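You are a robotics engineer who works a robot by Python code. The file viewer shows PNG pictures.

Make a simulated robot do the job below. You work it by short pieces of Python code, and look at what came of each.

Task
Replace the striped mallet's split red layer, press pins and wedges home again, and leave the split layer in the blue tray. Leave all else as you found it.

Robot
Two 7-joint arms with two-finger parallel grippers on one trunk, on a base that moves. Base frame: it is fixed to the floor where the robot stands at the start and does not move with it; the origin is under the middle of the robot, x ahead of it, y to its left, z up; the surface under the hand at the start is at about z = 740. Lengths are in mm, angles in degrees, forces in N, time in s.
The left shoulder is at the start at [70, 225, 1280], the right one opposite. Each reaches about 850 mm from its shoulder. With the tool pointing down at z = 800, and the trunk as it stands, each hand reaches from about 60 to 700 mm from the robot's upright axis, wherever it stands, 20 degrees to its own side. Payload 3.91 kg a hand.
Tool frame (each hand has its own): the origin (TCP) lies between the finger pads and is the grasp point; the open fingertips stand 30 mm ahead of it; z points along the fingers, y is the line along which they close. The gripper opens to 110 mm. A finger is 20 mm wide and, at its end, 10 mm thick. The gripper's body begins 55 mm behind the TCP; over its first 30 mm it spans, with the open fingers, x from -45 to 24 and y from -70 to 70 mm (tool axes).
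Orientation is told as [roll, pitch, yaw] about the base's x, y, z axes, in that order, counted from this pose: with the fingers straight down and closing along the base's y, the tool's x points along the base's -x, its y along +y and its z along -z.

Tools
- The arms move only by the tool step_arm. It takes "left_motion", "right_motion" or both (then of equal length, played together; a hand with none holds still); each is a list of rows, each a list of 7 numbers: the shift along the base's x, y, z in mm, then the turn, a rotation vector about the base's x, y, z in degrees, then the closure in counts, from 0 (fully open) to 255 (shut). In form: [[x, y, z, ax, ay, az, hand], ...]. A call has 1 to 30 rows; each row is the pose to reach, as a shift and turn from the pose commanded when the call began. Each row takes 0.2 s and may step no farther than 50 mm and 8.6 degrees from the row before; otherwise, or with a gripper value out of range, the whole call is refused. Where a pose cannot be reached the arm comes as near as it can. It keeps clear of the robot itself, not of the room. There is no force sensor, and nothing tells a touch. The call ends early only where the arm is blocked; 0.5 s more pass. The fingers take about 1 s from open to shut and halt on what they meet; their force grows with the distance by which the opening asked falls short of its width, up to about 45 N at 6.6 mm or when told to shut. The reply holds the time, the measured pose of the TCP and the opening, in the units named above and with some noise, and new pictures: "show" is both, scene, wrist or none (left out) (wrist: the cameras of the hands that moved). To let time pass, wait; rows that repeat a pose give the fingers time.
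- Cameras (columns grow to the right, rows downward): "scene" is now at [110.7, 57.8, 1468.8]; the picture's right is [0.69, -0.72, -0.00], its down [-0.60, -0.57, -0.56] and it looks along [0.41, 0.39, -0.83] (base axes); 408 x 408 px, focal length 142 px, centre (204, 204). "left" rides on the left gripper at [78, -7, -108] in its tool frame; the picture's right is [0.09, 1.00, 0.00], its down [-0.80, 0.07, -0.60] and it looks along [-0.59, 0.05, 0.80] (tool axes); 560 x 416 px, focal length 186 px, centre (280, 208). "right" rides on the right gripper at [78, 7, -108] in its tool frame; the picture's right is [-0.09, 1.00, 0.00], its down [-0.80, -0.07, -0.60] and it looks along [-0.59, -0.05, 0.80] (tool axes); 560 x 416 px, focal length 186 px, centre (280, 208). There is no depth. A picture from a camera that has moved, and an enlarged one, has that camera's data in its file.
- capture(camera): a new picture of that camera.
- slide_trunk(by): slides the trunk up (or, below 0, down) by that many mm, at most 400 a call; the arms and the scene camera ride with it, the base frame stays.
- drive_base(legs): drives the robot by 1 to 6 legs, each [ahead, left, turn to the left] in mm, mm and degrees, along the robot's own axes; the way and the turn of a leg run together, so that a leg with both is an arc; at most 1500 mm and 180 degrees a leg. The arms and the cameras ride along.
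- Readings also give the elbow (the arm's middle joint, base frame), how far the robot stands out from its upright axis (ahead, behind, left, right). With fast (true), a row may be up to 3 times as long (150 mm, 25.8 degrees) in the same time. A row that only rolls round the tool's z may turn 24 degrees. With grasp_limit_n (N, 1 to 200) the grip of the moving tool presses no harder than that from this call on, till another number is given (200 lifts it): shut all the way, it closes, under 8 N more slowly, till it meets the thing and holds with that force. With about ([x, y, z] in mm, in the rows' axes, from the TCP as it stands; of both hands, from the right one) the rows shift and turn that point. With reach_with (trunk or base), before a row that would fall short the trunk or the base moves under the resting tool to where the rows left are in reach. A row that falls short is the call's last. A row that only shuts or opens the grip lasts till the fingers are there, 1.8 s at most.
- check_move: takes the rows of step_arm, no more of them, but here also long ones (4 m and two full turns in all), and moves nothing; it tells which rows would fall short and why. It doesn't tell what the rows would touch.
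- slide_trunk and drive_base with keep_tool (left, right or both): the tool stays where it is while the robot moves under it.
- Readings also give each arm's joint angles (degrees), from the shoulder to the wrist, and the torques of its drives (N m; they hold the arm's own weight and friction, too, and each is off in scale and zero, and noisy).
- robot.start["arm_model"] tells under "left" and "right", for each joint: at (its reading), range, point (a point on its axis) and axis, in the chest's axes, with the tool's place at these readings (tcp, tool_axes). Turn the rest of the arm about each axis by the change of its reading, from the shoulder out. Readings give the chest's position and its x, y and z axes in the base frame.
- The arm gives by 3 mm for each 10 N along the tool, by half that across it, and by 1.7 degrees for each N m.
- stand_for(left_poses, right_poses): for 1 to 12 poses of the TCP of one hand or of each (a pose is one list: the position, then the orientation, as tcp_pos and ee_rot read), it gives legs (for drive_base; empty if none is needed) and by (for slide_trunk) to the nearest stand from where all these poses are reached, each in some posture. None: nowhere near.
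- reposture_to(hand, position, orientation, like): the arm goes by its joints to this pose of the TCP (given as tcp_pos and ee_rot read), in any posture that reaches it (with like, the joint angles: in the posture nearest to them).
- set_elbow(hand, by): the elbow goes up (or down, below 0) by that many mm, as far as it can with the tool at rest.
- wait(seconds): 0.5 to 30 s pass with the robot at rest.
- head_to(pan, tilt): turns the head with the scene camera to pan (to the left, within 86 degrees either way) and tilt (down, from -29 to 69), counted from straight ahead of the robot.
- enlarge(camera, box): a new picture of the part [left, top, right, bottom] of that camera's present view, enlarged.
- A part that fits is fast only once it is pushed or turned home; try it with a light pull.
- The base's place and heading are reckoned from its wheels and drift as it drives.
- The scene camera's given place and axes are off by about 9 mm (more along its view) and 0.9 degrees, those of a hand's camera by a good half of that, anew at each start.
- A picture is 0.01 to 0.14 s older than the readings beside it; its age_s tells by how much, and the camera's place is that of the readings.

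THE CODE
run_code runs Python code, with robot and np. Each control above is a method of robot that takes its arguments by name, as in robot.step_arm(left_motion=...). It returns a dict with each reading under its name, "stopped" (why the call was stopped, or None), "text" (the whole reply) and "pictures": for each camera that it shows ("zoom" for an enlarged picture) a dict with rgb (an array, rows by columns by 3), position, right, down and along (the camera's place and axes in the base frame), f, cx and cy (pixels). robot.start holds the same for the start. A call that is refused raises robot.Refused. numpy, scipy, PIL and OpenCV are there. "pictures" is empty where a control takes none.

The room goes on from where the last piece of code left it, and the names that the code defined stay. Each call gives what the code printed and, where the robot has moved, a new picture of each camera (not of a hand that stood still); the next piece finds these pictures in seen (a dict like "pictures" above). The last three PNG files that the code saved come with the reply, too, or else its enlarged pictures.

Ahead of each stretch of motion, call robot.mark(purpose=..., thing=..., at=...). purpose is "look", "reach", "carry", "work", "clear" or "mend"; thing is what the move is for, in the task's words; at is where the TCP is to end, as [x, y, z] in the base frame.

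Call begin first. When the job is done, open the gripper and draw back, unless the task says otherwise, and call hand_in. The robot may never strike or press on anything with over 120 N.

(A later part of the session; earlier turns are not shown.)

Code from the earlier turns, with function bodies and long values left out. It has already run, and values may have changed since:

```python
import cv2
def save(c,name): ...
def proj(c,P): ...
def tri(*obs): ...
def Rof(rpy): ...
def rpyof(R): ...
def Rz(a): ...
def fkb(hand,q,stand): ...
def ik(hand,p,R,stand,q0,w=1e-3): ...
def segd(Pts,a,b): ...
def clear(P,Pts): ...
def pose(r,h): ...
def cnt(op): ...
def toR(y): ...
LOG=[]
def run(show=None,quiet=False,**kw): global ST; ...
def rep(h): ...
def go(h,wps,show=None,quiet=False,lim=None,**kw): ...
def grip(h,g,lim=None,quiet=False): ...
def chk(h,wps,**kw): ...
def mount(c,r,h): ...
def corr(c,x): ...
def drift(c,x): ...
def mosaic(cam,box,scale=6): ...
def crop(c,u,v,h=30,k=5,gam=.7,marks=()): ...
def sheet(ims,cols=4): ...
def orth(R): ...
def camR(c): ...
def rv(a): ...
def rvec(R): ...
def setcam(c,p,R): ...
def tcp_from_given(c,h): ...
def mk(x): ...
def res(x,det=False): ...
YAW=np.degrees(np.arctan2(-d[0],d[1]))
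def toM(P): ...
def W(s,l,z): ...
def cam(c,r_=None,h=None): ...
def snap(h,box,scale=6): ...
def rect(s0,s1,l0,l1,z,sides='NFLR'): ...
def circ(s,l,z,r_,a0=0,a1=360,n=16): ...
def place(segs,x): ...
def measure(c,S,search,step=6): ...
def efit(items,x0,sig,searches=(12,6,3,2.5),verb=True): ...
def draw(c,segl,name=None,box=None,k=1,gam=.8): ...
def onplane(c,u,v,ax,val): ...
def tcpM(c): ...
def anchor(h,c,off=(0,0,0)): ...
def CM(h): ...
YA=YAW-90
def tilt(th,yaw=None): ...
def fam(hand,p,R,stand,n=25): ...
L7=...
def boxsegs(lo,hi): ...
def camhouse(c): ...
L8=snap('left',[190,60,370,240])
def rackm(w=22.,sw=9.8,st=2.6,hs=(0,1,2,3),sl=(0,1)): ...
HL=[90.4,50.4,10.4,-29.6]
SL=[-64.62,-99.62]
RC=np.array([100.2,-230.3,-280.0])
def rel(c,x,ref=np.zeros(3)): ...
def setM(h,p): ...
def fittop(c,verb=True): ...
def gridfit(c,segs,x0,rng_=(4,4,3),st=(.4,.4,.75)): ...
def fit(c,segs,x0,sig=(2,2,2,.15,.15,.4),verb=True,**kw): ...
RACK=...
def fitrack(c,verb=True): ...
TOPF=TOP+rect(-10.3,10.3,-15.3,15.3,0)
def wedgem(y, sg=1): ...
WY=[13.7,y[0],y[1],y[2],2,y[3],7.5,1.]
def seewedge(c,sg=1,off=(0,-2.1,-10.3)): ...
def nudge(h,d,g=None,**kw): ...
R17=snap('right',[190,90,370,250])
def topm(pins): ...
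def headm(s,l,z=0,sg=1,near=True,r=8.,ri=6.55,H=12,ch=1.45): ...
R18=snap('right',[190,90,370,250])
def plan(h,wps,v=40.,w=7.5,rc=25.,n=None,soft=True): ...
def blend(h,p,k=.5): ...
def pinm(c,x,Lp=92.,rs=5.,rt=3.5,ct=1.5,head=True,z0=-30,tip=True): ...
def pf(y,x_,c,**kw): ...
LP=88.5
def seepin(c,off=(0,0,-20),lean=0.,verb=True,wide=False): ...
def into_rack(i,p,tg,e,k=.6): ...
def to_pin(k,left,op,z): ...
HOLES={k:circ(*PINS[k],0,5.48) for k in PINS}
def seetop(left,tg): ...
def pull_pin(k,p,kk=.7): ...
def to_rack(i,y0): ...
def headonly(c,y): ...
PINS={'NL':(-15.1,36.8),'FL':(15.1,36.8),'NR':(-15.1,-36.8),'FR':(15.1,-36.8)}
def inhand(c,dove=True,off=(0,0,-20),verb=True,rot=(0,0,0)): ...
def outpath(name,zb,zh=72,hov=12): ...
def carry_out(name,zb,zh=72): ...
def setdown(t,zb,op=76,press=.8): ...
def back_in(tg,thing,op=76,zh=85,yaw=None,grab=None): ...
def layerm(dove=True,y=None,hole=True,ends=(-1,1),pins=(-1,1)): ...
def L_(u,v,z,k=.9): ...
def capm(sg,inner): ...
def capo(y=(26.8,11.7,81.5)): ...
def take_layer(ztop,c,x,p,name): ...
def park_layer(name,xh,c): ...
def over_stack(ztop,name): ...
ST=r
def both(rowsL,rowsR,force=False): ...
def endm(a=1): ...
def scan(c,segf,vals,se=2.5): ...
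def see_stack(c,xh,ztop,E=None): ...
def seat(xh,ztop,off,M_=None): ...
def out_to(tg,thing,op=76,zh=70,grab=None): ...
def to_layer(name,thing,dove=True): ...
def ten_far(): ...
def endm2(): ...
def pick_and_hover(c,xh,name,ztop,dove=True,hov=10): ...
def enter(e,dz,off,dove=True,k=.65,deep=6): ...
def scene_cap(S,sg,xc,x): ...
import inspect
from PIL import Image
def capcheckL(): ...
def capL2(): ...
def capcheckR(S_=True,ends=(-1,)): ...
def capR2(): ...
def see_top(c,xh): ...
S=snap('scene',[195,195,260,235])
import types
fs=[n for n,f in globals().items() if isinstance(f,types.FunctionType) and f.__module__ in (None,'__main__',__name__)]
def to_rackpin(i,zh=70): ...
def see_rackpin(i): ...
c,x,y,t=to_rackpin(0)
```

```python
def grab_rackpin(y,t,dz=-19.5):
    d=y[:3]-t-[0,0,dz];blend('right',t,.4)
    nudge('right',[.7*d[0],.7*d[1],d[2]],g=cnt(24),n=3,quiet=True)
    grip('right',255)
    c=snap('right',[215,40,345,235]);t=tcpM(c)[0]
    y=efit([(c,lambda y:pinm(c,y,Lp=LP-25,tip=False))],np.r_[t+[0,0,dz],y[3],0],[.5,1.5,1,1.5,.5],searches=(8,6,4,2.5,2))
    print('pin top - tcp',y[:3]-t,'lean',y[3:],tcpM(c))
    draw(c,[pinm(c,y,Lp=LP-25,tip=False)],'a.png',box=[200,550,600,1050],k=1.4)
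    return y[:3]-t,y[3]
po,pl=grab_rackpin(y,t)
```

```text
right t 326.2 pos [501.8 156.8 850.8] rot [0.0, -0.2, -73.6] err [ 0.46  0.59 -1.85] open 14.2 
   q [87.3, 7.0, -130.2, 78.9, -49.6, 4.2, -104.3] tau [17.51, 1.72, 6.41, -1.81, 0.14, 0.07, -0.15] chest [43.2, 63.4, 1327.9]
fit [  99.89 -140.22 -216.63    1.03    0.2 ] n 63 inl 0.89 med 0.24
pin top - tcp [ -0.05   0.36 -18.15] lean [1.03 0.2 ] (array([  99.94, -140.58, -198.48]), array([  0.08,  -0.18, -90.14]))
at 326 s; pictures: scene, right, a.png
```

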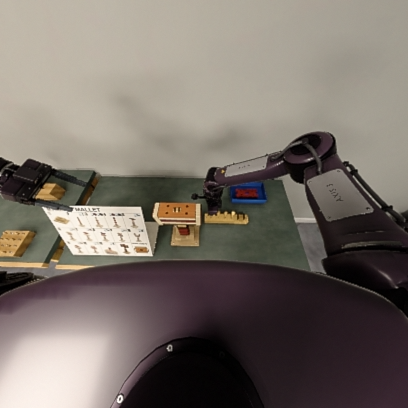

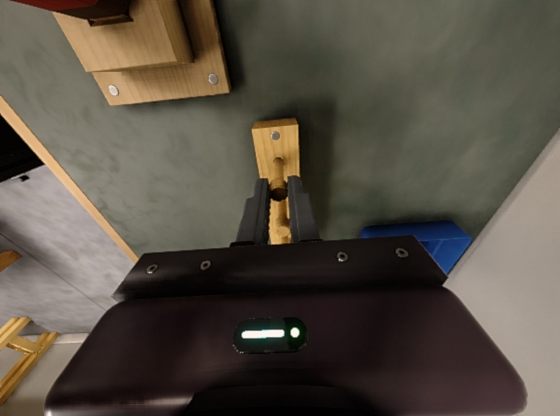

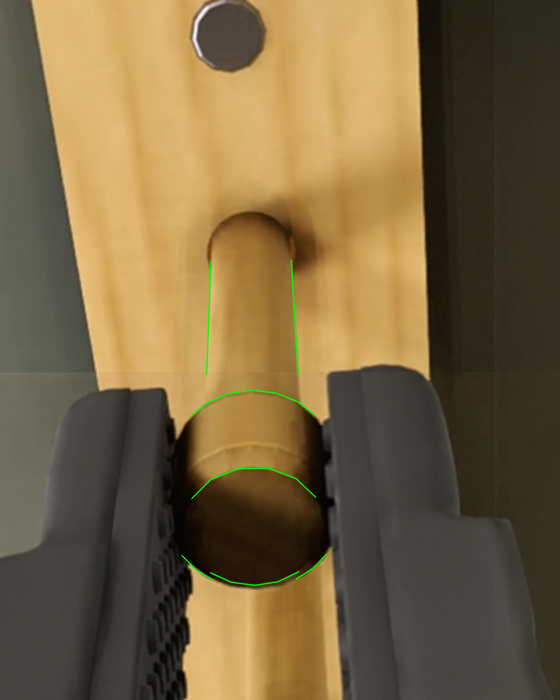

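```python
def handR(ts=0.,tl=0.): return Rz(YAW)@rv([ts,tl,0])@Rz(-YAW)@toR(YA)
def see_hole(k,present,po,pl):
    c=snap('right',[200,30,360,225]);t=tcpM(c)[0]
    M_=rect(-29,29,-70,70,0,'NFR')+rect(-10.39,10.39,-15.39,15.39,0)+sum([headm(*PINS[j]) if j in present else HOLES[j] for j in PINS],[])
    x=fit(c,M_,np.zeros(6),sig=(2,2,2,.1,.1,.3),rng_=(3,4,3))
    y,tip=seepin(c,off=po,lean=pl)
    hole=x[:3]+rv(x[3:])@[*PINS[k],0];e=tip-hole;print('tip - hole',e,'hand',tcpM(c))
    u=proj(c,place([[tip]],np.zeros(6)))[0,0].astype(int)
    a=draw(c,[place(M_,x),pinm(c,y,Lp=LP)],k=.75)
    b=draw(c,[place(M_,x),pinm(c,y,Lp=LP)],box=[u[0]-90,u[1]-110,u[0]+90,u[1]+300],k=a.shape[0]/410,gam=.6)
    save(np.hstack([a,b[:a.shape[0]]]) if b.shape[0]>=a.shape[0] else np.hstack([a[:b.shape[0]],b]),'a.png')
    return c,x,y,e
def carry_pin(k,po,pl,present):
    q=CM('right');ts=-.8*pl
    tipoff=rv([ts,0,0])@(po+rv([pl,0,0])@[0,0,-LP])
    tg=np.r_[PINS[k],10.]-tipoff+[-.6,-.3,0]
    wp=[(W(q[0],q[1],q[2]+32),None,None),(W(q[0],q[1],-60),None,None),(W(85,-150,tg[2]+22),None,None),(W(tg[0],tg[1],tg[2]+22),handR(ts),None),(W(*tg),None,None)]
    rows=plan('right',wp,v=[16,42,42,36,14],rc=[10,30,40,14])
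    t_=robot.check_move(right_motion=rows)['text']
    if 'every row' not in t_: print(t_);raise RuntimeError
    robot.mark(purpose='carry',thing='pin into its hole in the mallet head',at=W(*PINS[k],31).tolist())
    run(right=rows)
    return see_hole(k,present,rv([ts,0,0])@po,pl+ts)
print(np.round(toR(handR(0))-toR(YA),6).max())
c,x,y,e=carry_pin('FR',po,pl,[])
```

```text
0.0
right t 330.1 pos [ 391.4  232.  1167.1] rot [0.0, -0.8, -73.6] err [0.65 0.73 0.31] open 14.2 
   q [126.4, 3.0, -106.6, 102.0, -68.5, 32.4, -79.2] tau [13.63, 6.63, 6.82, -4.69, 0.12, 0.05, -0.13] chest [42.7, 63.7, 1327.8]
fit [-1.38 -0.55 -0.47 -0.    0.01  0.08] n 263 inl 0.81 med 0.28
fit [ 15.25 -37.96  98.16  -0.18   0.39] n 86 inl 0.93 med 0.27
pin top [ -0.05   0.4  -17.9 ] lean [-0.18  0.39] tip [  -0.65    0.12 -106.39]
tip - hole [ 0.89 -0.91 10.14] hand (array([ 15.31, -38.36, 116.06]), array([  0.01,  -0.8 , -90.13]))
at 330 s; pictures: scene, right, a.png
```

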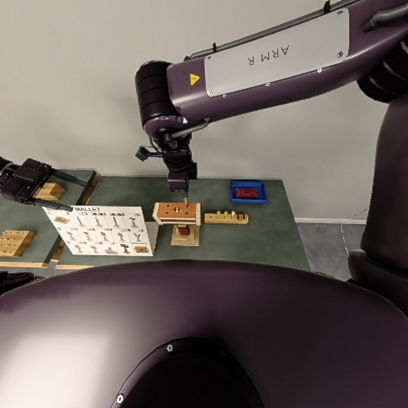

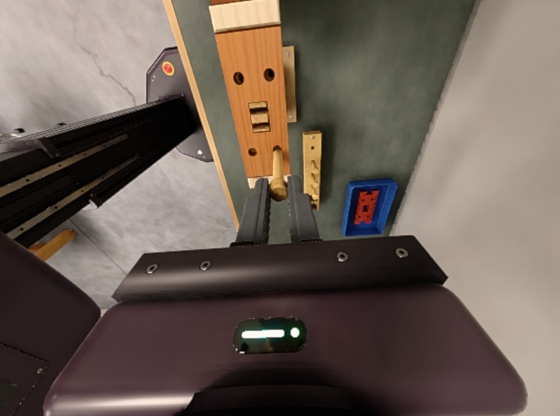

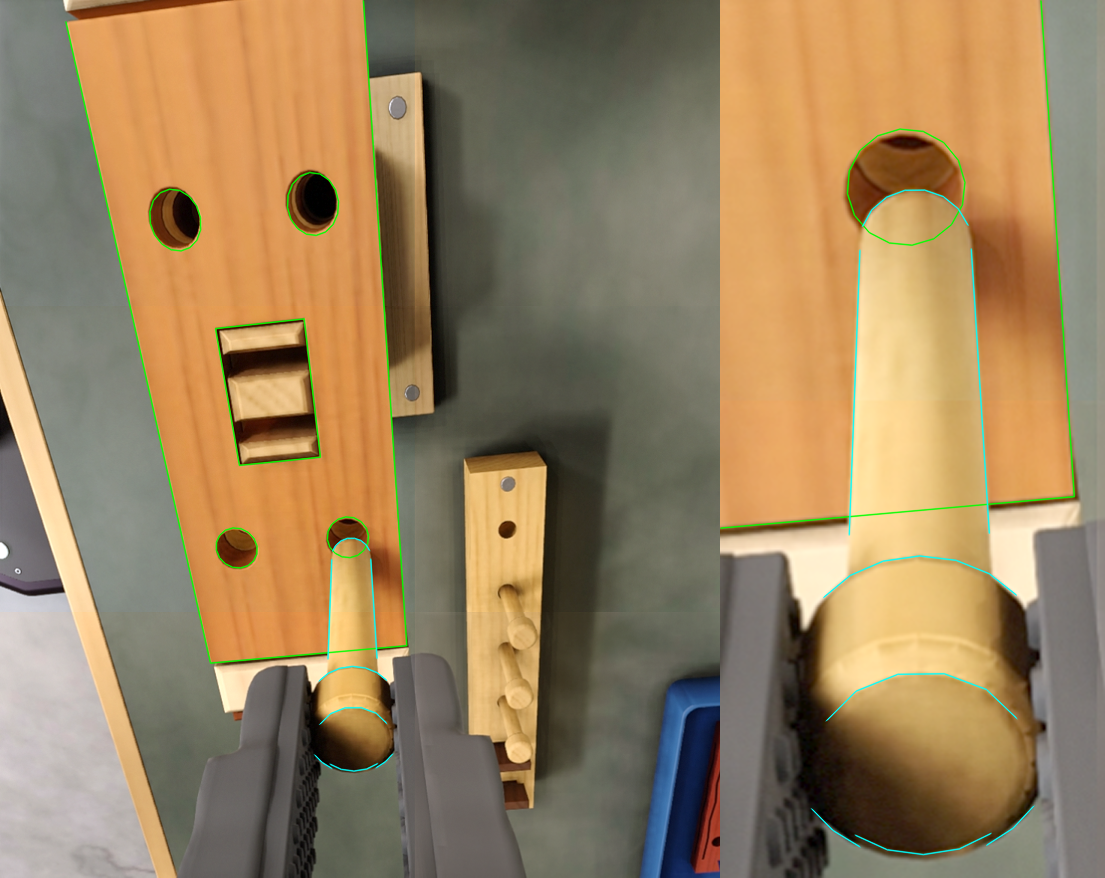

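```python
def pin_state(k,present,po,lean=0.,name='a.png'):
    c=snap('right',[190,10,370,235]);t=tcpM(c)[0]
    others=[j for j in PINS if j!=k]
    M_=rect(-29,29,-70,70,0,'NF')+rect(-10.39,10.39,-15.39,15.39,0)+sum([headm(*PINS[j]) if j in present else HOLES[j] for j in others],[])
    x=fit(c,M_,np.zeros(6),sig=(2,2,2,.1,.1,.3),rng_=(3,4,3),verb=False)
    vis=t[2]+po[2]-x[2]
    def pm(y):
        S=pinm(c,y,Lp=max(vis,36),tip=False,z0=-24)
        return S if vis>36 else S[2:]
    y=efit([(c,pm)],np.r_[t+po,lean,0],[.5,1.,1.5,1.5 if vis>45 else .1,.5 if vis>45 else .1],searches=(8,6,4,2.5,2),verb=False)
    hole=x[:3]+rv(x[3:])@[*PINS[k],0]
    print('head',x,'| pin in hand',y[:3]-t,'lean',y[3:],'| top - hole',y[:3]-hole,'| tcp - cmd',t-CM('right'),'tau',ST['right_joint torques'])
    u=proj(c,place([[y[:3]]],np.zeros(6)))[0,0].astype(int)
    a=draw(c,[place(M_,x),pm(y)],k=.62)
    b=draw(c,[pm(y)],box=[u[0]-130,u[1]-260,u[0]+130,u[1]+75],k=a.shape[0]/335,gam=.6)
    h=min(a.shape[0],b.shape[0]);save(np.hstack([a[:h],b[:h]]),name)
    return c,x,y,y[:3]-hole
def start_pin(k,e,deep=20,g=.7):
    q=CM('right');a=q[:2]-g*e[:2]
    robot.mark(purpose='work',thing='press the pin home',at=W(*PINS[k],30).tolist())
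    go('right',[(W(a[0],a[1],q[2]-e[2]+4),None,None),(W(a[0],a[1],q[2]-e[2]-deep),None,None)],v=[5,4],rc=1,soft=False)
po=y[:3]-tcpM(c)[0]
start_pin('FR',e)
c,x,y,d=pin_state('FR',[],po)
```

```text
right t 332.2 pos [ 389.4  230.1 1136. ] rot [0.1, -0.7, -73.6] err [-0.57 -1.61 -0.66] open 14.2 
   q [123.1, 2.4, -108.3, 103.2, -66.5, 28.3, -77.6] tau [13.56, 6.26, 6.82, -4.08, 0.05, 0.21, -0.21] chest [42.9, 63.7, 1327.8]
head [-2.18 -0.42 -0.14 -0.06 -0.02 -0.19] | pin in hand [ -0.02   0.55 -17.7 ] lean [0.45 0.13] | top - hole [ 0.11 -0.45 68.63] | tcp - cmd [-1.   -1.39 -0.28] tau [13.56, 6.26, 6.82, -4.08, 0.05, 0.21, -0.21]
at 332 s; pictures: scene, right, a.png
```

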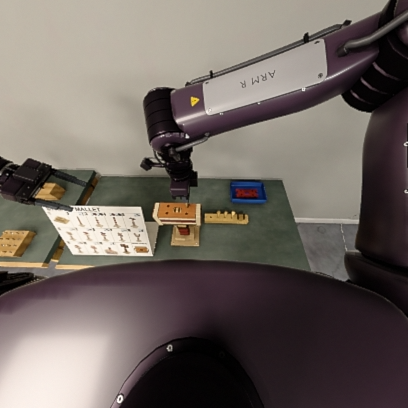

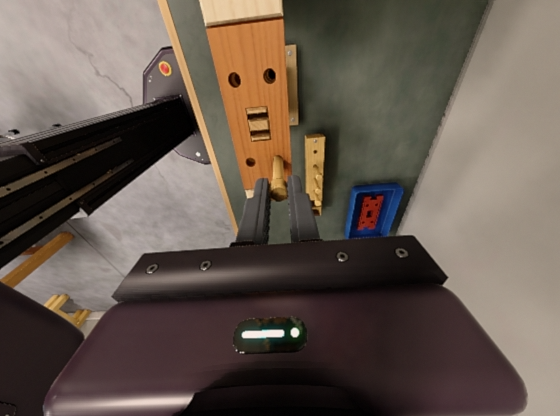

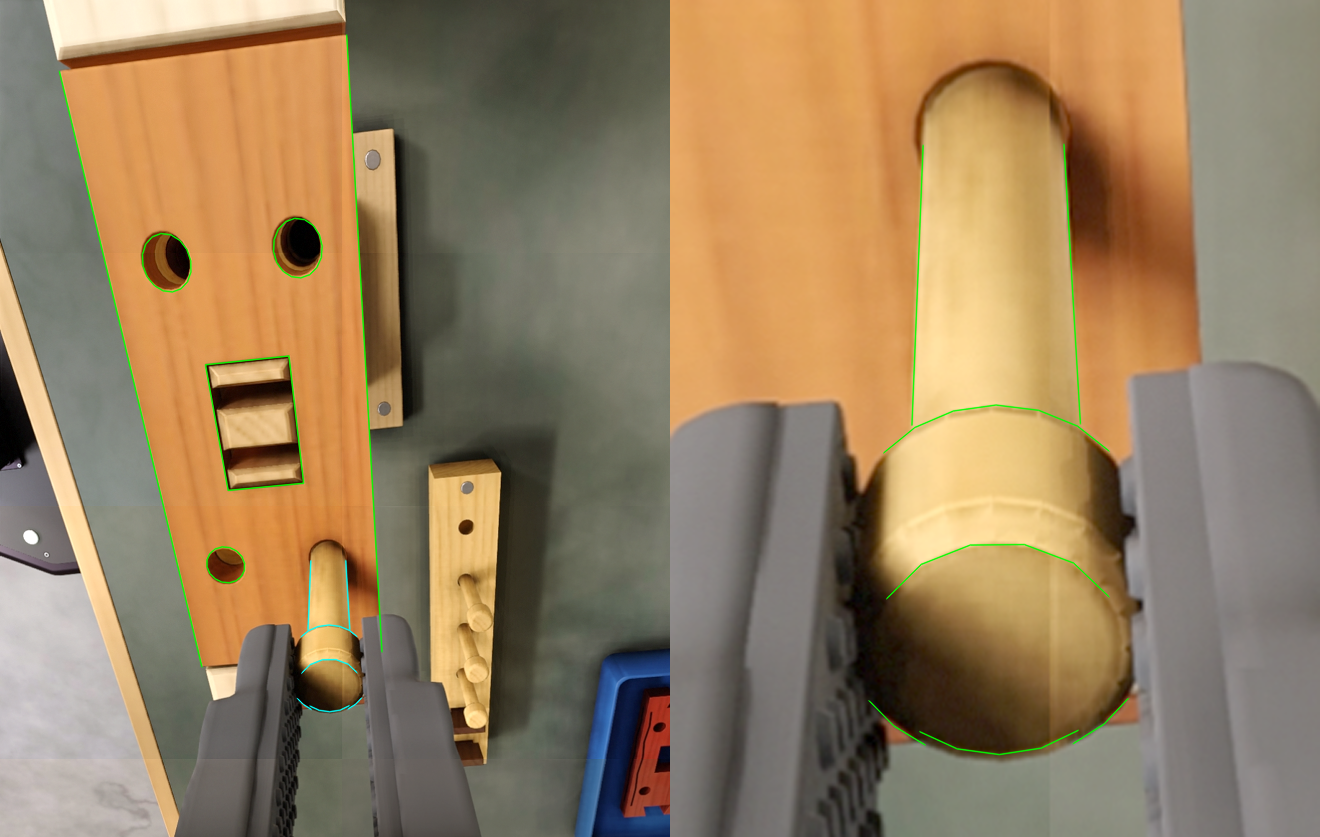

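```python
q=CM('right')
go('right',[(W(q[0]+.3,q[1]+.5,q[2]-46),None,None)],v=6,soft=False,quiet=True)
c,x,y,d=pin_state('FR',[],po)
```

```text
head [-1.46 -0.35 -0.38 -0.15 -0.07 -0.07] | pin in hand [ -0.02   0.39 -17.89] lean [ 0.01 -0.01] | top - hole [-0.2  -0.33 25.68] | tcp - cmd [-0.82 -1.51  2.79] tau [11.39, 3.87, 5.71, -3.24, 0.78, 0.1, -0.2]
at 335 s; pictures: scene, right, a.png
```

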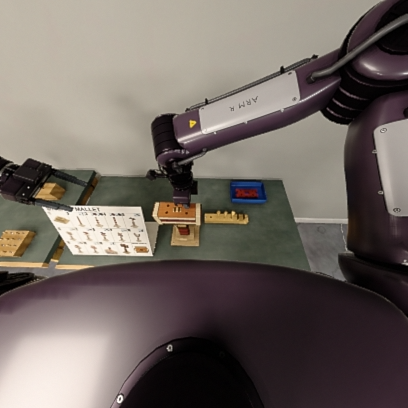

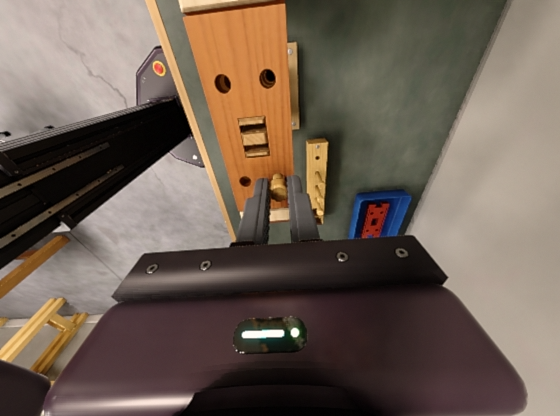

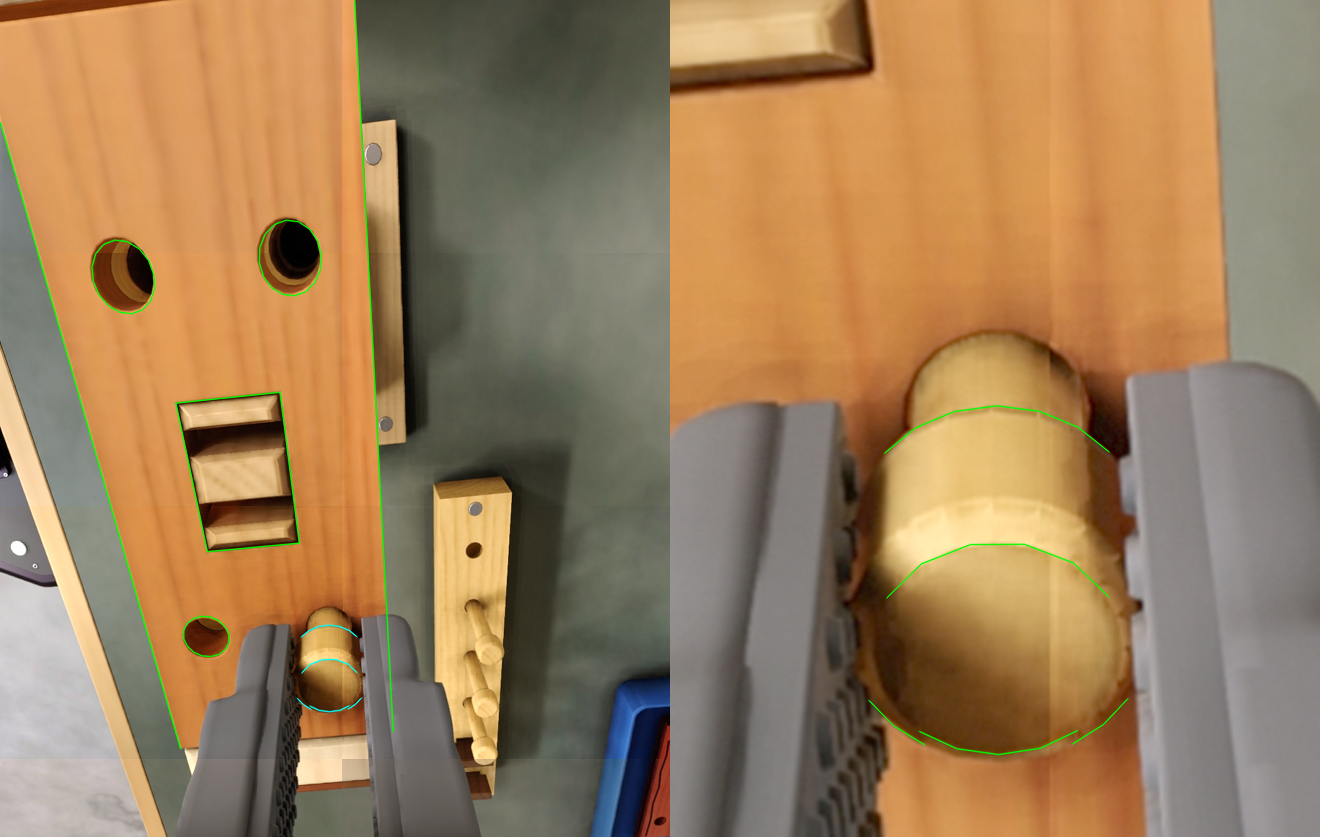

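```python
q=CM('right')
go('right',[(W(q[0],q[1],q[2]-(d[2]-12)-3.5),None,None)],v=4,soft=False,quiet=True)
c,x,y,d=pin_state('FR',[],po)
```

```text
head [-0.05  1.23 -0.29 -0.05 -0.08 -0.16] | pin in hand [  0.     0.45 -17.82] lean [-0.04 -0.  ] | top - hole [-0.25 -0.47 13.42] | tcp - cmd [ 0.46 -0.16  7.66] tau [7.66, 2.23, 3.33, -1.55, 1.05, -0.08, -0.19]
at 336 s; pictures: scene, right, a.png
```

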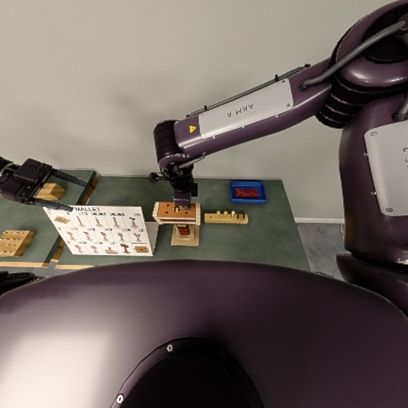

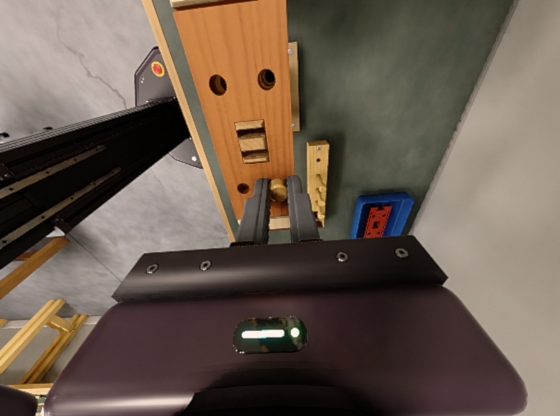

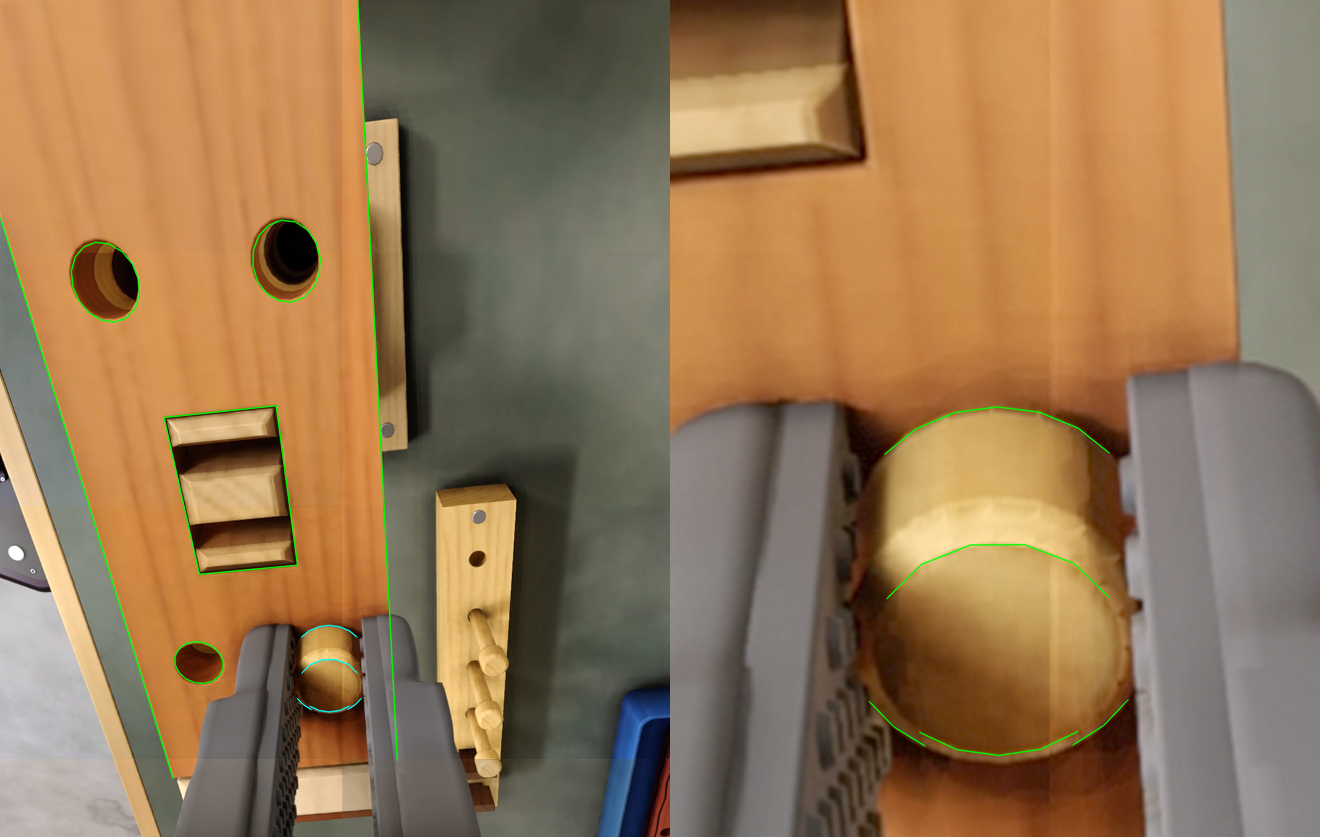

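```python
def sideview(pt,half=14,k=6):
    L0=snap('left',[250,130,310,190],scale=1) if False else None
    out=[]
    for camn in ('left','scene'):
        r0=snap(camn,[200,100,360,260] if camn=='left' else [150,190,210,230])
        u=proj(r0,place([[pt]],np.zeros(6)))[0,0].astype(int);h=half*6 if camn=='left' else half*4
        im=r0['rgb'][max(0,u[1]-h):u[1]+h,max(0,u[0]-h):u[0]+h];im=(255*(im/255.)**.8).astype(np.uint8)
        out.append(cv2.resize(im,(700,700),interpolation=cv2.INTER_CUBIC));print(camn,toM(r0['position']))
    save(np.hstack(out),'a.png')
sideview([15.1,-36.8,5],half=10)
```

```text
left [-28.49 433.72 148.45]
scene [-250.48 -105.42  477.76]
at 336 s; pictures: a.png
```

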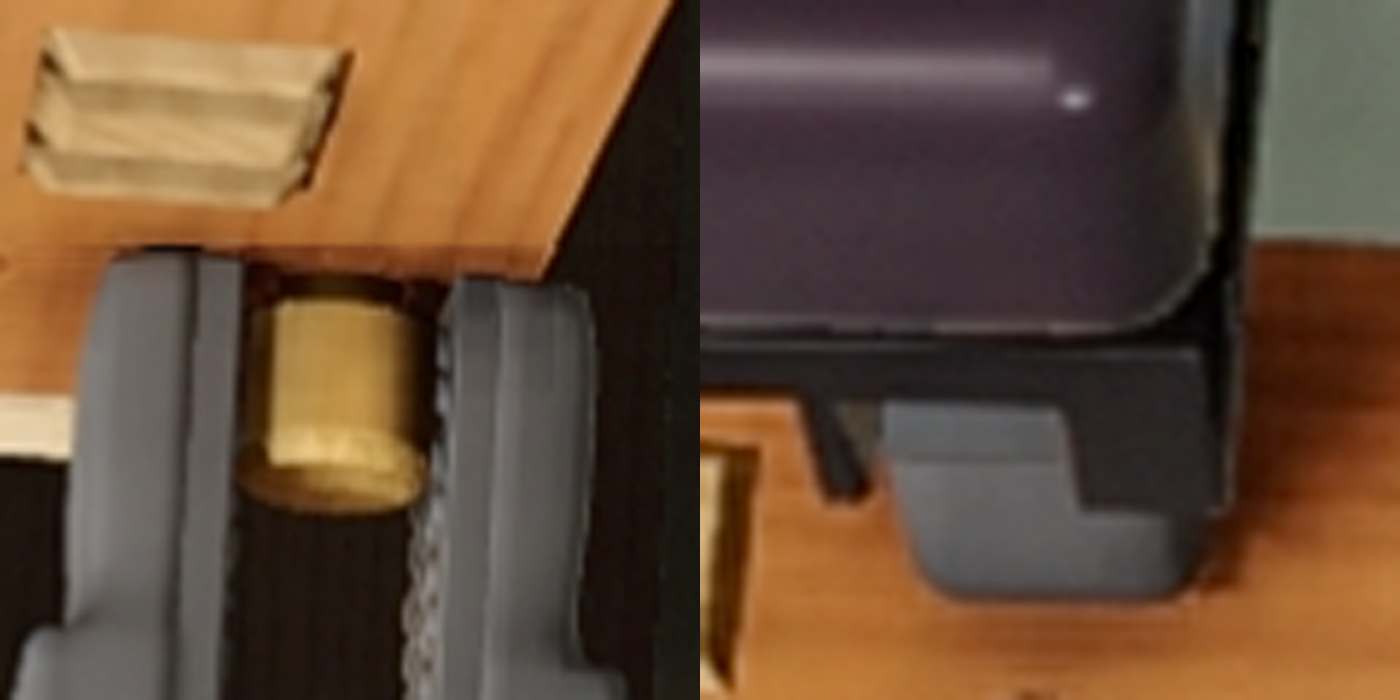

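```python
import os,glob
for n,v in list(globals().items()):
    if isinstance(v,dict) and 'rgb' in v: print(n,v['rgb'].shape,toM(v['position']).round(0) if 'position' in v else None)
    elif isinstance(v,(list,tuple)) and len(v) and isinstance(v[0],dict) and 'rgb' in v[0]: print(n,'list',len(v))
print([ (f,os.path.getsize(f)) for f in glob.glob('*.png')])
Image.fromarray(S['rgb'][::3,::3]).save('a.png')
```

```text
ms (720, 1320, 3) [-303. -124.  419.]
mr (780, 1440, 3) [ -58. -167.  282.]
S0 (1120, 1360, 3) [-303. -124.  419.]
L0 (900, 1560, 3) [-112.  198.  276.]
R0b (900, 900, 3) [ -58. -167.  282.]
R0 (780, 1440, 3) [ -58. -167.  282.]
SC0 (720, 1320, 3) [-303. -124.  419.]
LS0 (1020, 1800, 3) [-112.  198.  276.]
Rf (416, 560, 3) [ -58. -167.  282.]
Lf (416, 560, 3) [-112.  198.  276.]
Sf (408, 408, 3) [-303. -124.  419.]
FR0 (560, 1520, 3) [ -58. -167.  282.]
FL0 (560, 1520, 3) [-112.  198.  276.]
c (1350, 1080, 3) [ 22.  43. 137.]
R1 (1140, 1710, 3) [-12. -10. 283.]
S1 (570, 930, 3) [-244.  -97.  413.]
L1 (840, 1260, 3) [-175.  321.  276.]
R2 (1320, 1560, 3) [  2.  82. 201.]
R2b (680, 1520, 3) [  2.  82. 201.]
L2 (1020, 1260, 3) [-175.  321.  276.]
cR1 (1140, 1710, 3) [-14.  -8. 281.]
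cR2 (1320, 1560, 3) [  4.  83. 201.]
cL1 (840, 1260, 3) [-170.  323.  277.]
cS1 (570, 930, 3) [-249. -105.  429.]
R3 (960, 1080, 3) [  7.  88. 143.]
L3 (540, 720, 3) [-170.  324.  277.]
R4 (960, 1080, 3) [  7.  89. 143.]
R5 (960, 1080, 3) [  7.  90. 155.]
L5 (540, 720, 3) [-170.  324.  277.]
R6 (960, 1080, 3) [  7.  90. 143.]
L6 (840, 1260, 3) [-170.  323.  277.]
L7 (1200, 1320, 3) [ -6. 252.  53.]
S7 (780, 960, 3) [-248. -104.  429.]
R8 (960, 1080, 3) [  8.  90. 159.]
L8 (1080, 1080, 3) [ -7. 211.  13.]
R9 (1080, 1020, 3) [ 106. -253.  -80.]
R9w (1110, 840, 3) [ 106. -253.  -80.]
R10 (1290, 840, 3) [ 108. -249. -104.]
R11 (1290, 840, 3) [ 106. -249. -132.]
R12 (1230, 1080, 3) [  8.  72. 140.]
R13 (1230, 1080, 3) [  6.  75. 185.]
R14 (1290, 840, 3) [ 106. -215. -101.]
R15 (1290, 840, 3) [ 109. -211. -106.]
R16 (1290, 840, 3) [ 106. -212. -131.]
R17 (960, 1080, 3) [-11. 117. 152.]
S (240, 390, 3) [-248. -104.  477.]
R18 (960, 1080, 3) [ -7. 114. 141.]
R19 (780, 720, 3) [ -8. 115. 139.]
R20 (1140, 1080, 3) [ -9. 116. 245.]
S20 (540, 540, 3) [-249. -105.  429.]
Lc (960, 960, 3) [-27. 433. 148.]
LSP (570, 480, 3) [153. 338. 200.]
CT0 (1350, 1080, 3) [  7.  79. 153.]
CR0 (1500, 1080, 3) [  7.  -3. 154.]
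CR1 (1500, 1080, 3) [  7.  -4. 182.]
CL0 (1140, 1080, 3) [  6. 157. 113.]
CL1 (1140, 1080, 3) [  8. 161. 180.]
CL2 (1140, 1080, 3) [ 10. 162. 229.]
CL3 (780, 840, 3) [   6. -312. -104.]
CL4 (780, 840, 3) [   8. -313. -116.]
cl (1380, 1140, 3) [-7. 73. 88.]
cs (360, 540, 3) [  8.  76. 110.]
[('l1.png', 971558), ('scene_all.png', 1684270), ('fl0.png', 878764), ('left0.png', 1339077), ('r1.png', 1630728), ('l2.png', 1172981), ('under.png', 405989), ('sheetL.png', 2053943), ('a.png', 525349), ('c.png', 341621), ('sheet.png', 318355), ('fr0.png', 849412), ('s1.png', 538482), ('right0.png', 1011393), ('scene0.png', 1109079), ('right0b.png', 672106), ('r2.png', 1704996), ('fing.png', 573982), ('b.png', 563524)]
at 336 s; pictures: a.png
```

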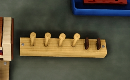

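```python
def pintop(c,k,present,x0=np.zeros(6),h0=12):
    others=[j for j in PINS if j!=k]
    M_=rect(-29,29,-70,70,0,'NF')+rect(-29,29,-70,70,0,'L')+rect(-10.39,10.39,-15.39,15.39,0)
    x=fit(c,M_,x0,sig=(2,2,2,.1,.1,.3),rng_=(3,4,3),verb=False)
    hole=x[:3]+rv(x[3:])@[*PINS[k],0]
    pm=lambda y:pinm(c,y,Lp=36,tip=False,z0=-24)[2:]
    y=efit([(c,pm)],np.r_[hole+[0,0,h0],0,0],[.5,.3,1.5,.1,.1],searches=(8,6,4,2.5,2),verb=False)
    print(k,'top-hole',y[:3]-hole);return x,y,pm(y)
for cc in (R17,R18):
    for k in ('NL','FL'): x_,y_,S_=pintop(cc,k,[])
ims=[]
for cc in (L7,L8):
    u=proj(cc,place([[(0,36.8,6)]],np.zeros(6)))[0,0].astype(int);print(u)
    im=cc['rgb'][max(0,u[1]-120):u[1]+120,max(0,u[0]-220):u[0]+220];ims.append(cv2.resize(im[::-1,::-1],(1100,600),interpolation=cv2.INTER_CUBIC))
save(np.vstack(ims),'a.png')
```

```text
NL top-hole [ 0.37 -0.59 12.12]
FL top-hole [ 0.37 -0.52 12.49]
NL top-hole [ 0.33 -0.65 12.17]
FL top-hole [ 0.2  -0.16 13.19]
[643 751]
[524 948]
at 336 s; pictures: a.png
```

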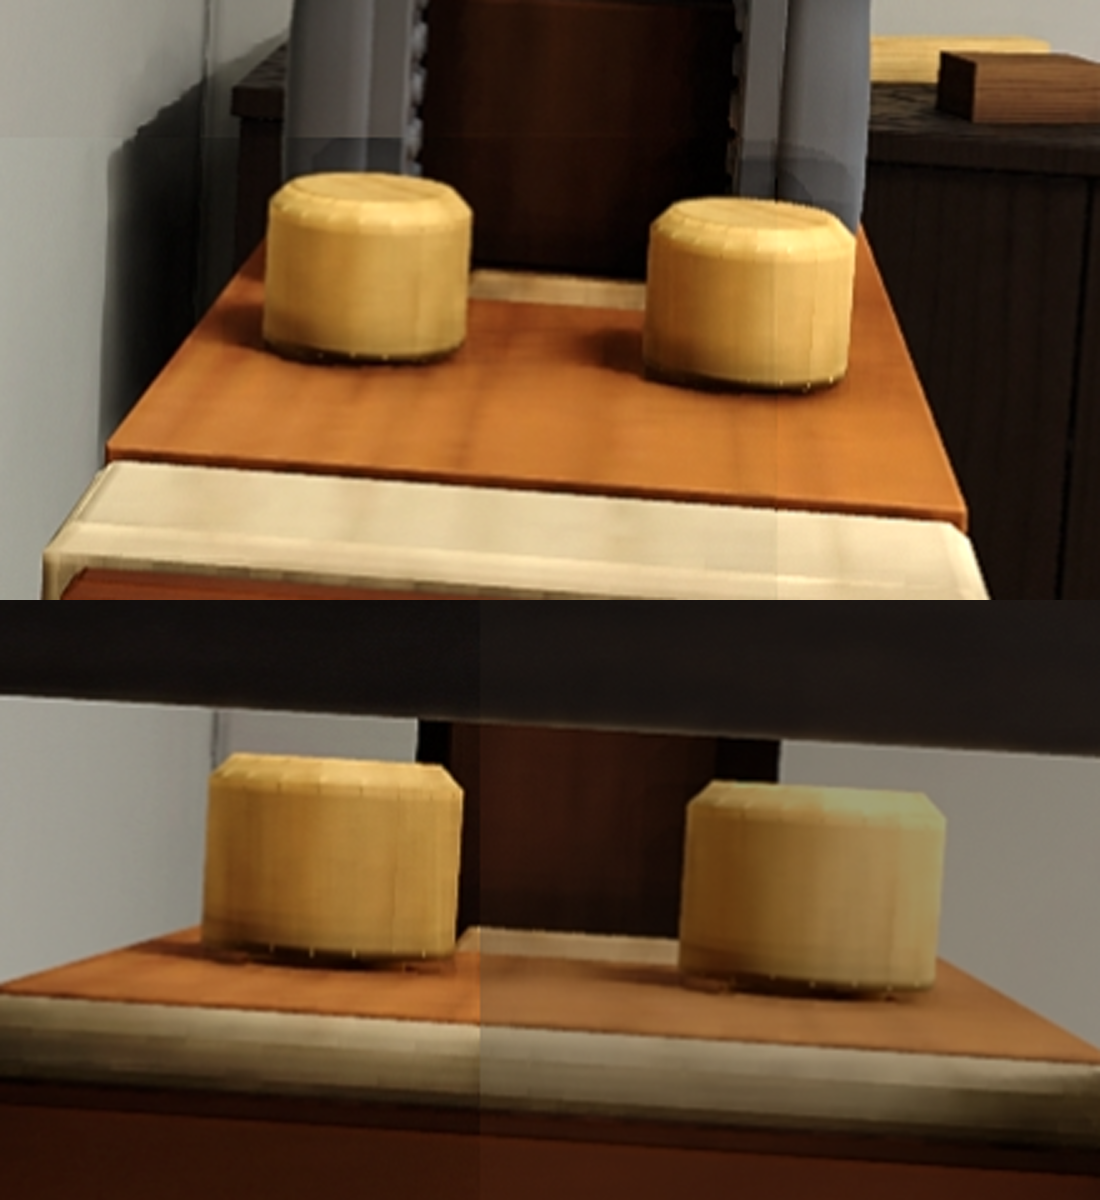

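```python
robot.mark(purpose='work',thing='press the pin home',at=W(*PINS['FR'],34).tolist())
q=CM('right')
run(right=[[0,0,4,0,0,0,255.],[0,0,7.4,0,0,0,255.],[0,0,7.4,0,0,0,cnt(20)]],quiet=True)
nudge('right',[0,0,4.2],n=1,quiet=True)
grip('right',255)
c,x,y,d=pin_state('FR',[],po+[0,0,-4])
```

```text
right t 338.4 pos [ 390.   232.8 1084.6] rot [-0.1, -0.9, -73.7] err [-0.12  0.53 -0.47] open 14.2 
   q [117.4, 0.0, -112.2, 102.1, -63.5, 22.4, -77.1] tau [14.69, 5.04, 7.17, -3.76, 0.09, 0.09, -0.15] chest [43.8, 64.3, 1327.5]
head [-0.88  0.6   0.69 -0.25 -0.14  0.15] | pin in hand [ -0.52   0.61 -23.63] lean [0.01 0.01] | top - hole [-0.97  0.76 10.78] | tcp - cmd [-0.36  0.37  0.36] tau [14.69, 5.04, 7.17, -3.76, 0.09, 0.09, -0.15]
at 338 s; pictures: scene, right, a.png
```

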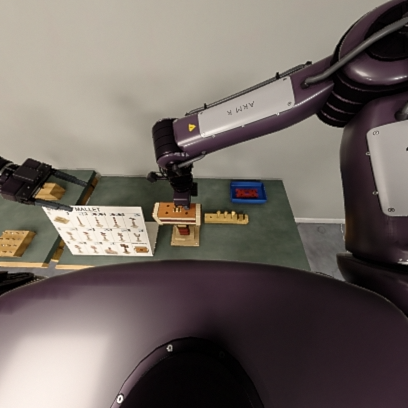

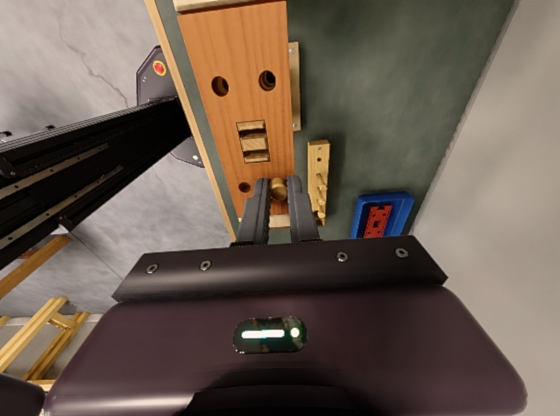

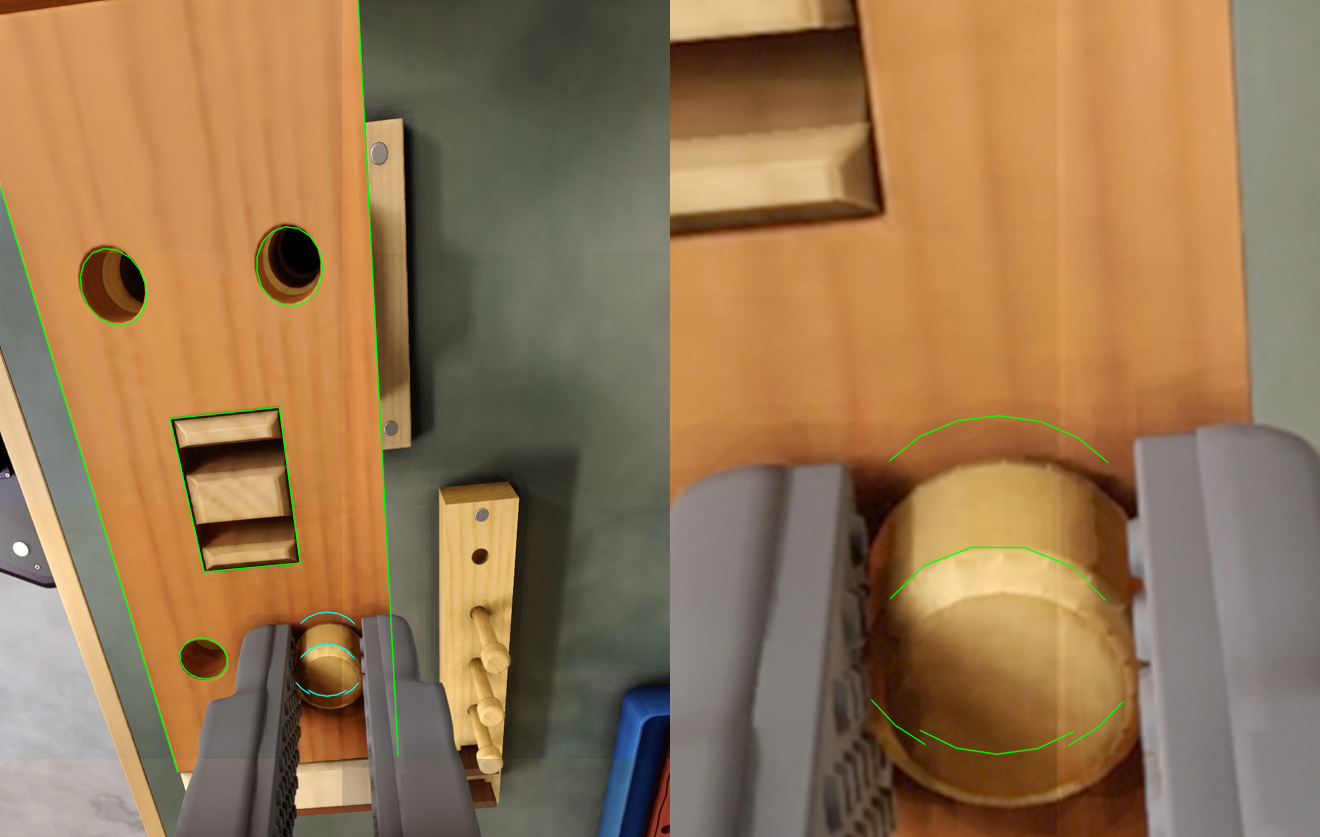

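```python
def pin_low(k,present,name='a.png',side=True,c=None):
    if c is None: c=snap('right',[190,10,370,235])
    t=tcpM(c)[0];others=[j for j in PINS if j!=k]
    M_=rect(-29,29,-70,70,0,'NF')+rect(-10.39,10.39,-15.39,15.39,0)+sum([headm(*PINS[j]) if j in present else HOLES[j] for j in others],[])
    if PINS[k][1]>0: M_+=rect(-29,29,-70,70,0,'L')
    x=fit(c,M_,np.zeros(6),sig=(2,2,2,.1,.1,.3),rng_=(3,4,4),verb=False)
    hole=x[:3]+rv(x[3:])@[*PINS[k],0]
    pm=lambda y:pinm(c,y,Lp=36,tip=False,z0=-24)[2:]
    G=[(a,b) for a in (-.4,0,.4) for b in np.arange(10.5,19,.4)]
    g=G[np.argmax(scan(c,lambda v:pm(np.r_[hole+[v[0],-.45,v[1]],0,0]),G))]
    y=efit([(c,pm)],np.r_[hole+[g[0],-.45,g[1]],0,0],[.5,.3,1.5,.1,.1],searches=(3,2.5,2),verb=False)
    print('head',x,'| pin in hand',y[:3]-t,'| top - hole',y[:3]-hole,'| tcp - cmd',t-CM('right'),'tau',ST['right_joint torques'])
    u=proj(c,place([[y[:3]]],np.zeros(6)))[0,0].astype(int)
    ims=[draw(c,[place(M_,x),pm(y)],k=600/c['rgb'].shape[0])[:600],draw(c,[pm(y)],box=[u[0]-110,u[1]-160,u[0]+110,u[1]+80],k=2.5,gam=.6)]
    if side:
        r0=snap('left',[235,130,335,200]);u=proj(r0,place([[(*PINS[k],5)]],np.zeros(6)))[0,0].astype(int)
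        im=r0['rgb'][max(0,u[1]-50):u[1]+50,max(0,u[0]-50):u[0]+50][::-1,::-1];ims.append(cv2.resize((255*(im/255.)**.7).astype(np.uint8),(600,600),interpolation=cv2.INTER_CUBIC))
    h=min(i.shape[0] for i in ims);save(np.hstack([i[:h] for i in ims]),name)
    return c,x,y,y[:3]-hole
c,x,y,d=pin_low('FR',[])
```

```text
head [-0.88  0.6   0.68 -0.24 -0.13  0.14] | pin in hand [ -0.15  -0.72 -21.01] | top - hole [-0.59 -0.56 13.42] | tcp - cmd [-0.36  0.37  0.36] tau [14.69, 5.04, 7.17, -3.76, 0.09, 0.09, -0.15]
at 338 s; pictures: a.png
```

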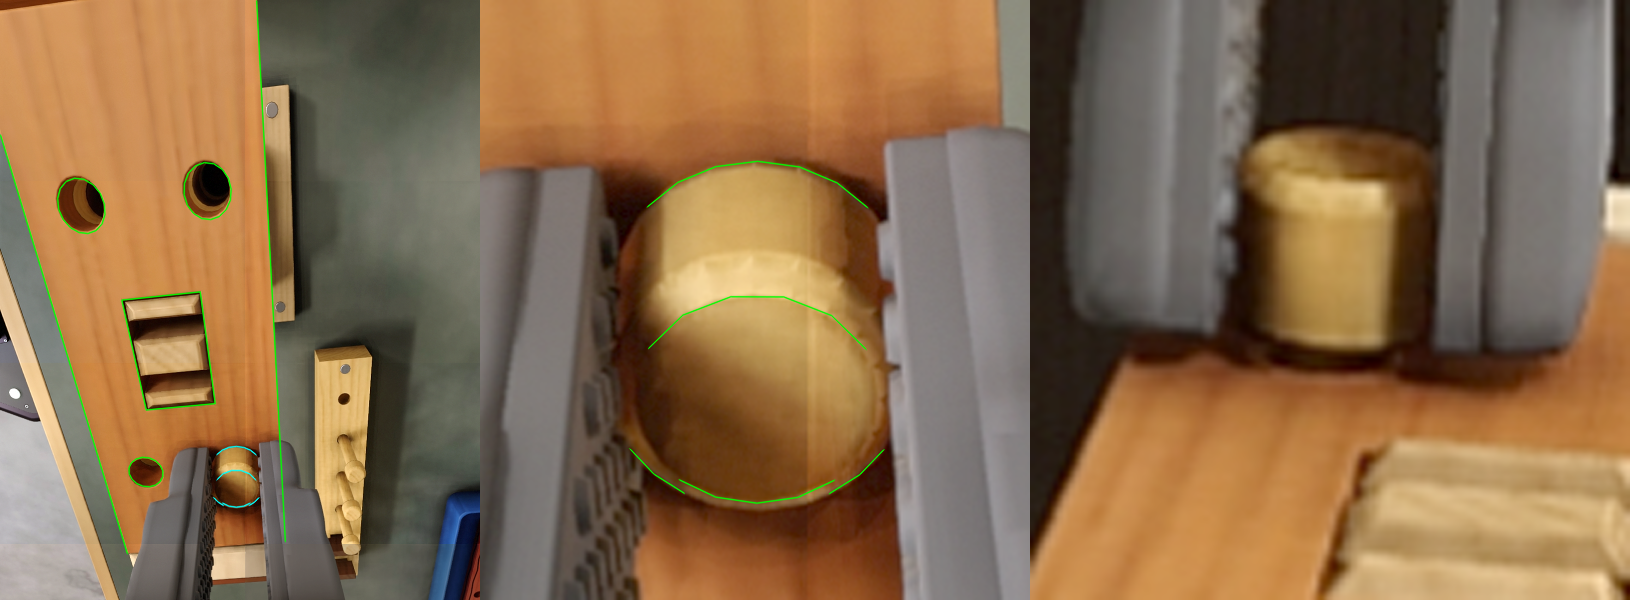

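```python
nudge('right',[0,0,-10.5],v=4,soft=False,quiet=True)
c,x,y,d=pin_low('FR',[])
```

```text
head [-0.48 -0.91 -0.83  0.08  0.05  0.2 ] | pin in hand [ -0.05  -0.83 -21.14] | top - hole [-0.6  -0.68 10.23] | tcp - cmd [-0.04 -1.13  6.04] tau [8.75, 2.86, 3.92, -1.83, 0.85, -0.01, -0.18]
at 340 s; pictures: scene, right, a.png
```

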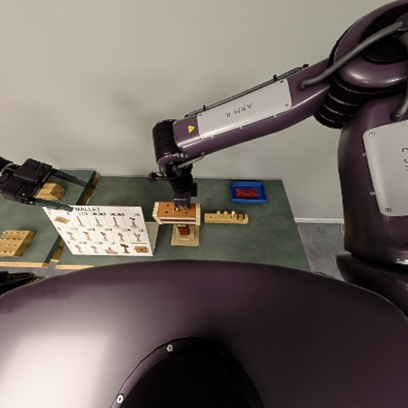

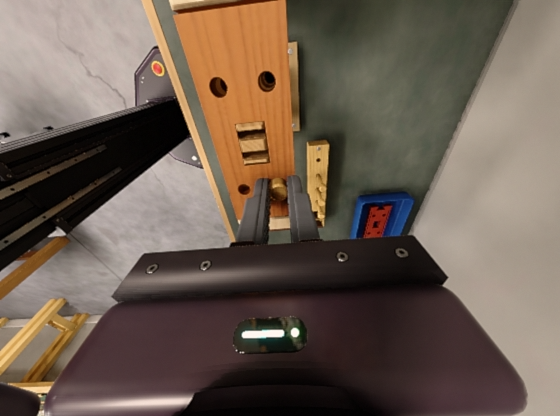

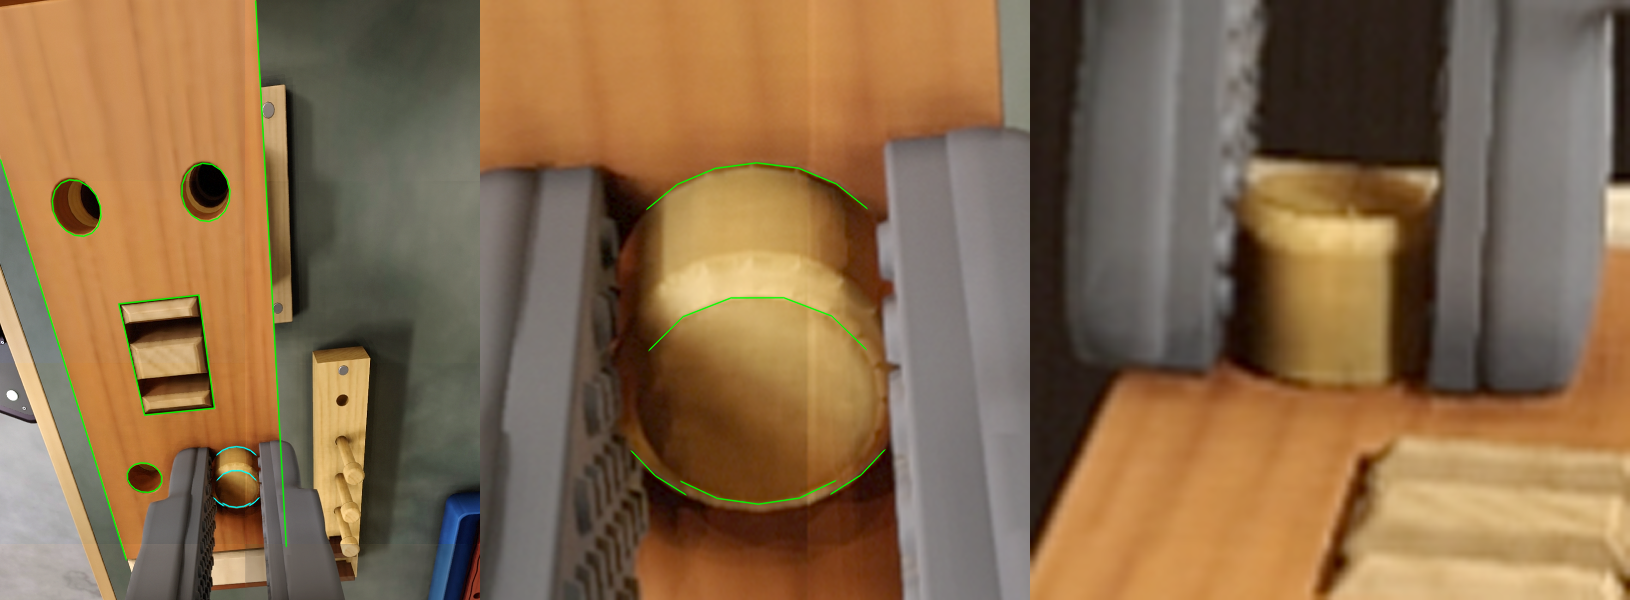

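```python
robot.mark(purpose='work',thing='light pull on the pin',at=W(*PINS['FR'],33).tolist())
nudge('right',[0,0,7.6],v=4,soft=False,quiet=True)
c,x,y,d=pin_low('FR',[])
```

```text
head [-1.41  1.39  0.47 -0.06  0.02  0.19] | pin in hand [ -0.13  -0.78 -21.05] | top - hole [-0.57 -0.56 10.46] | tcp - cmd [-0.87  1.23 -0.02] tau [14.89, 5.5, 7.6, -3.67, 0.08, 0.17, -0.13]
at 341 s; pictures: scene, a.png
```

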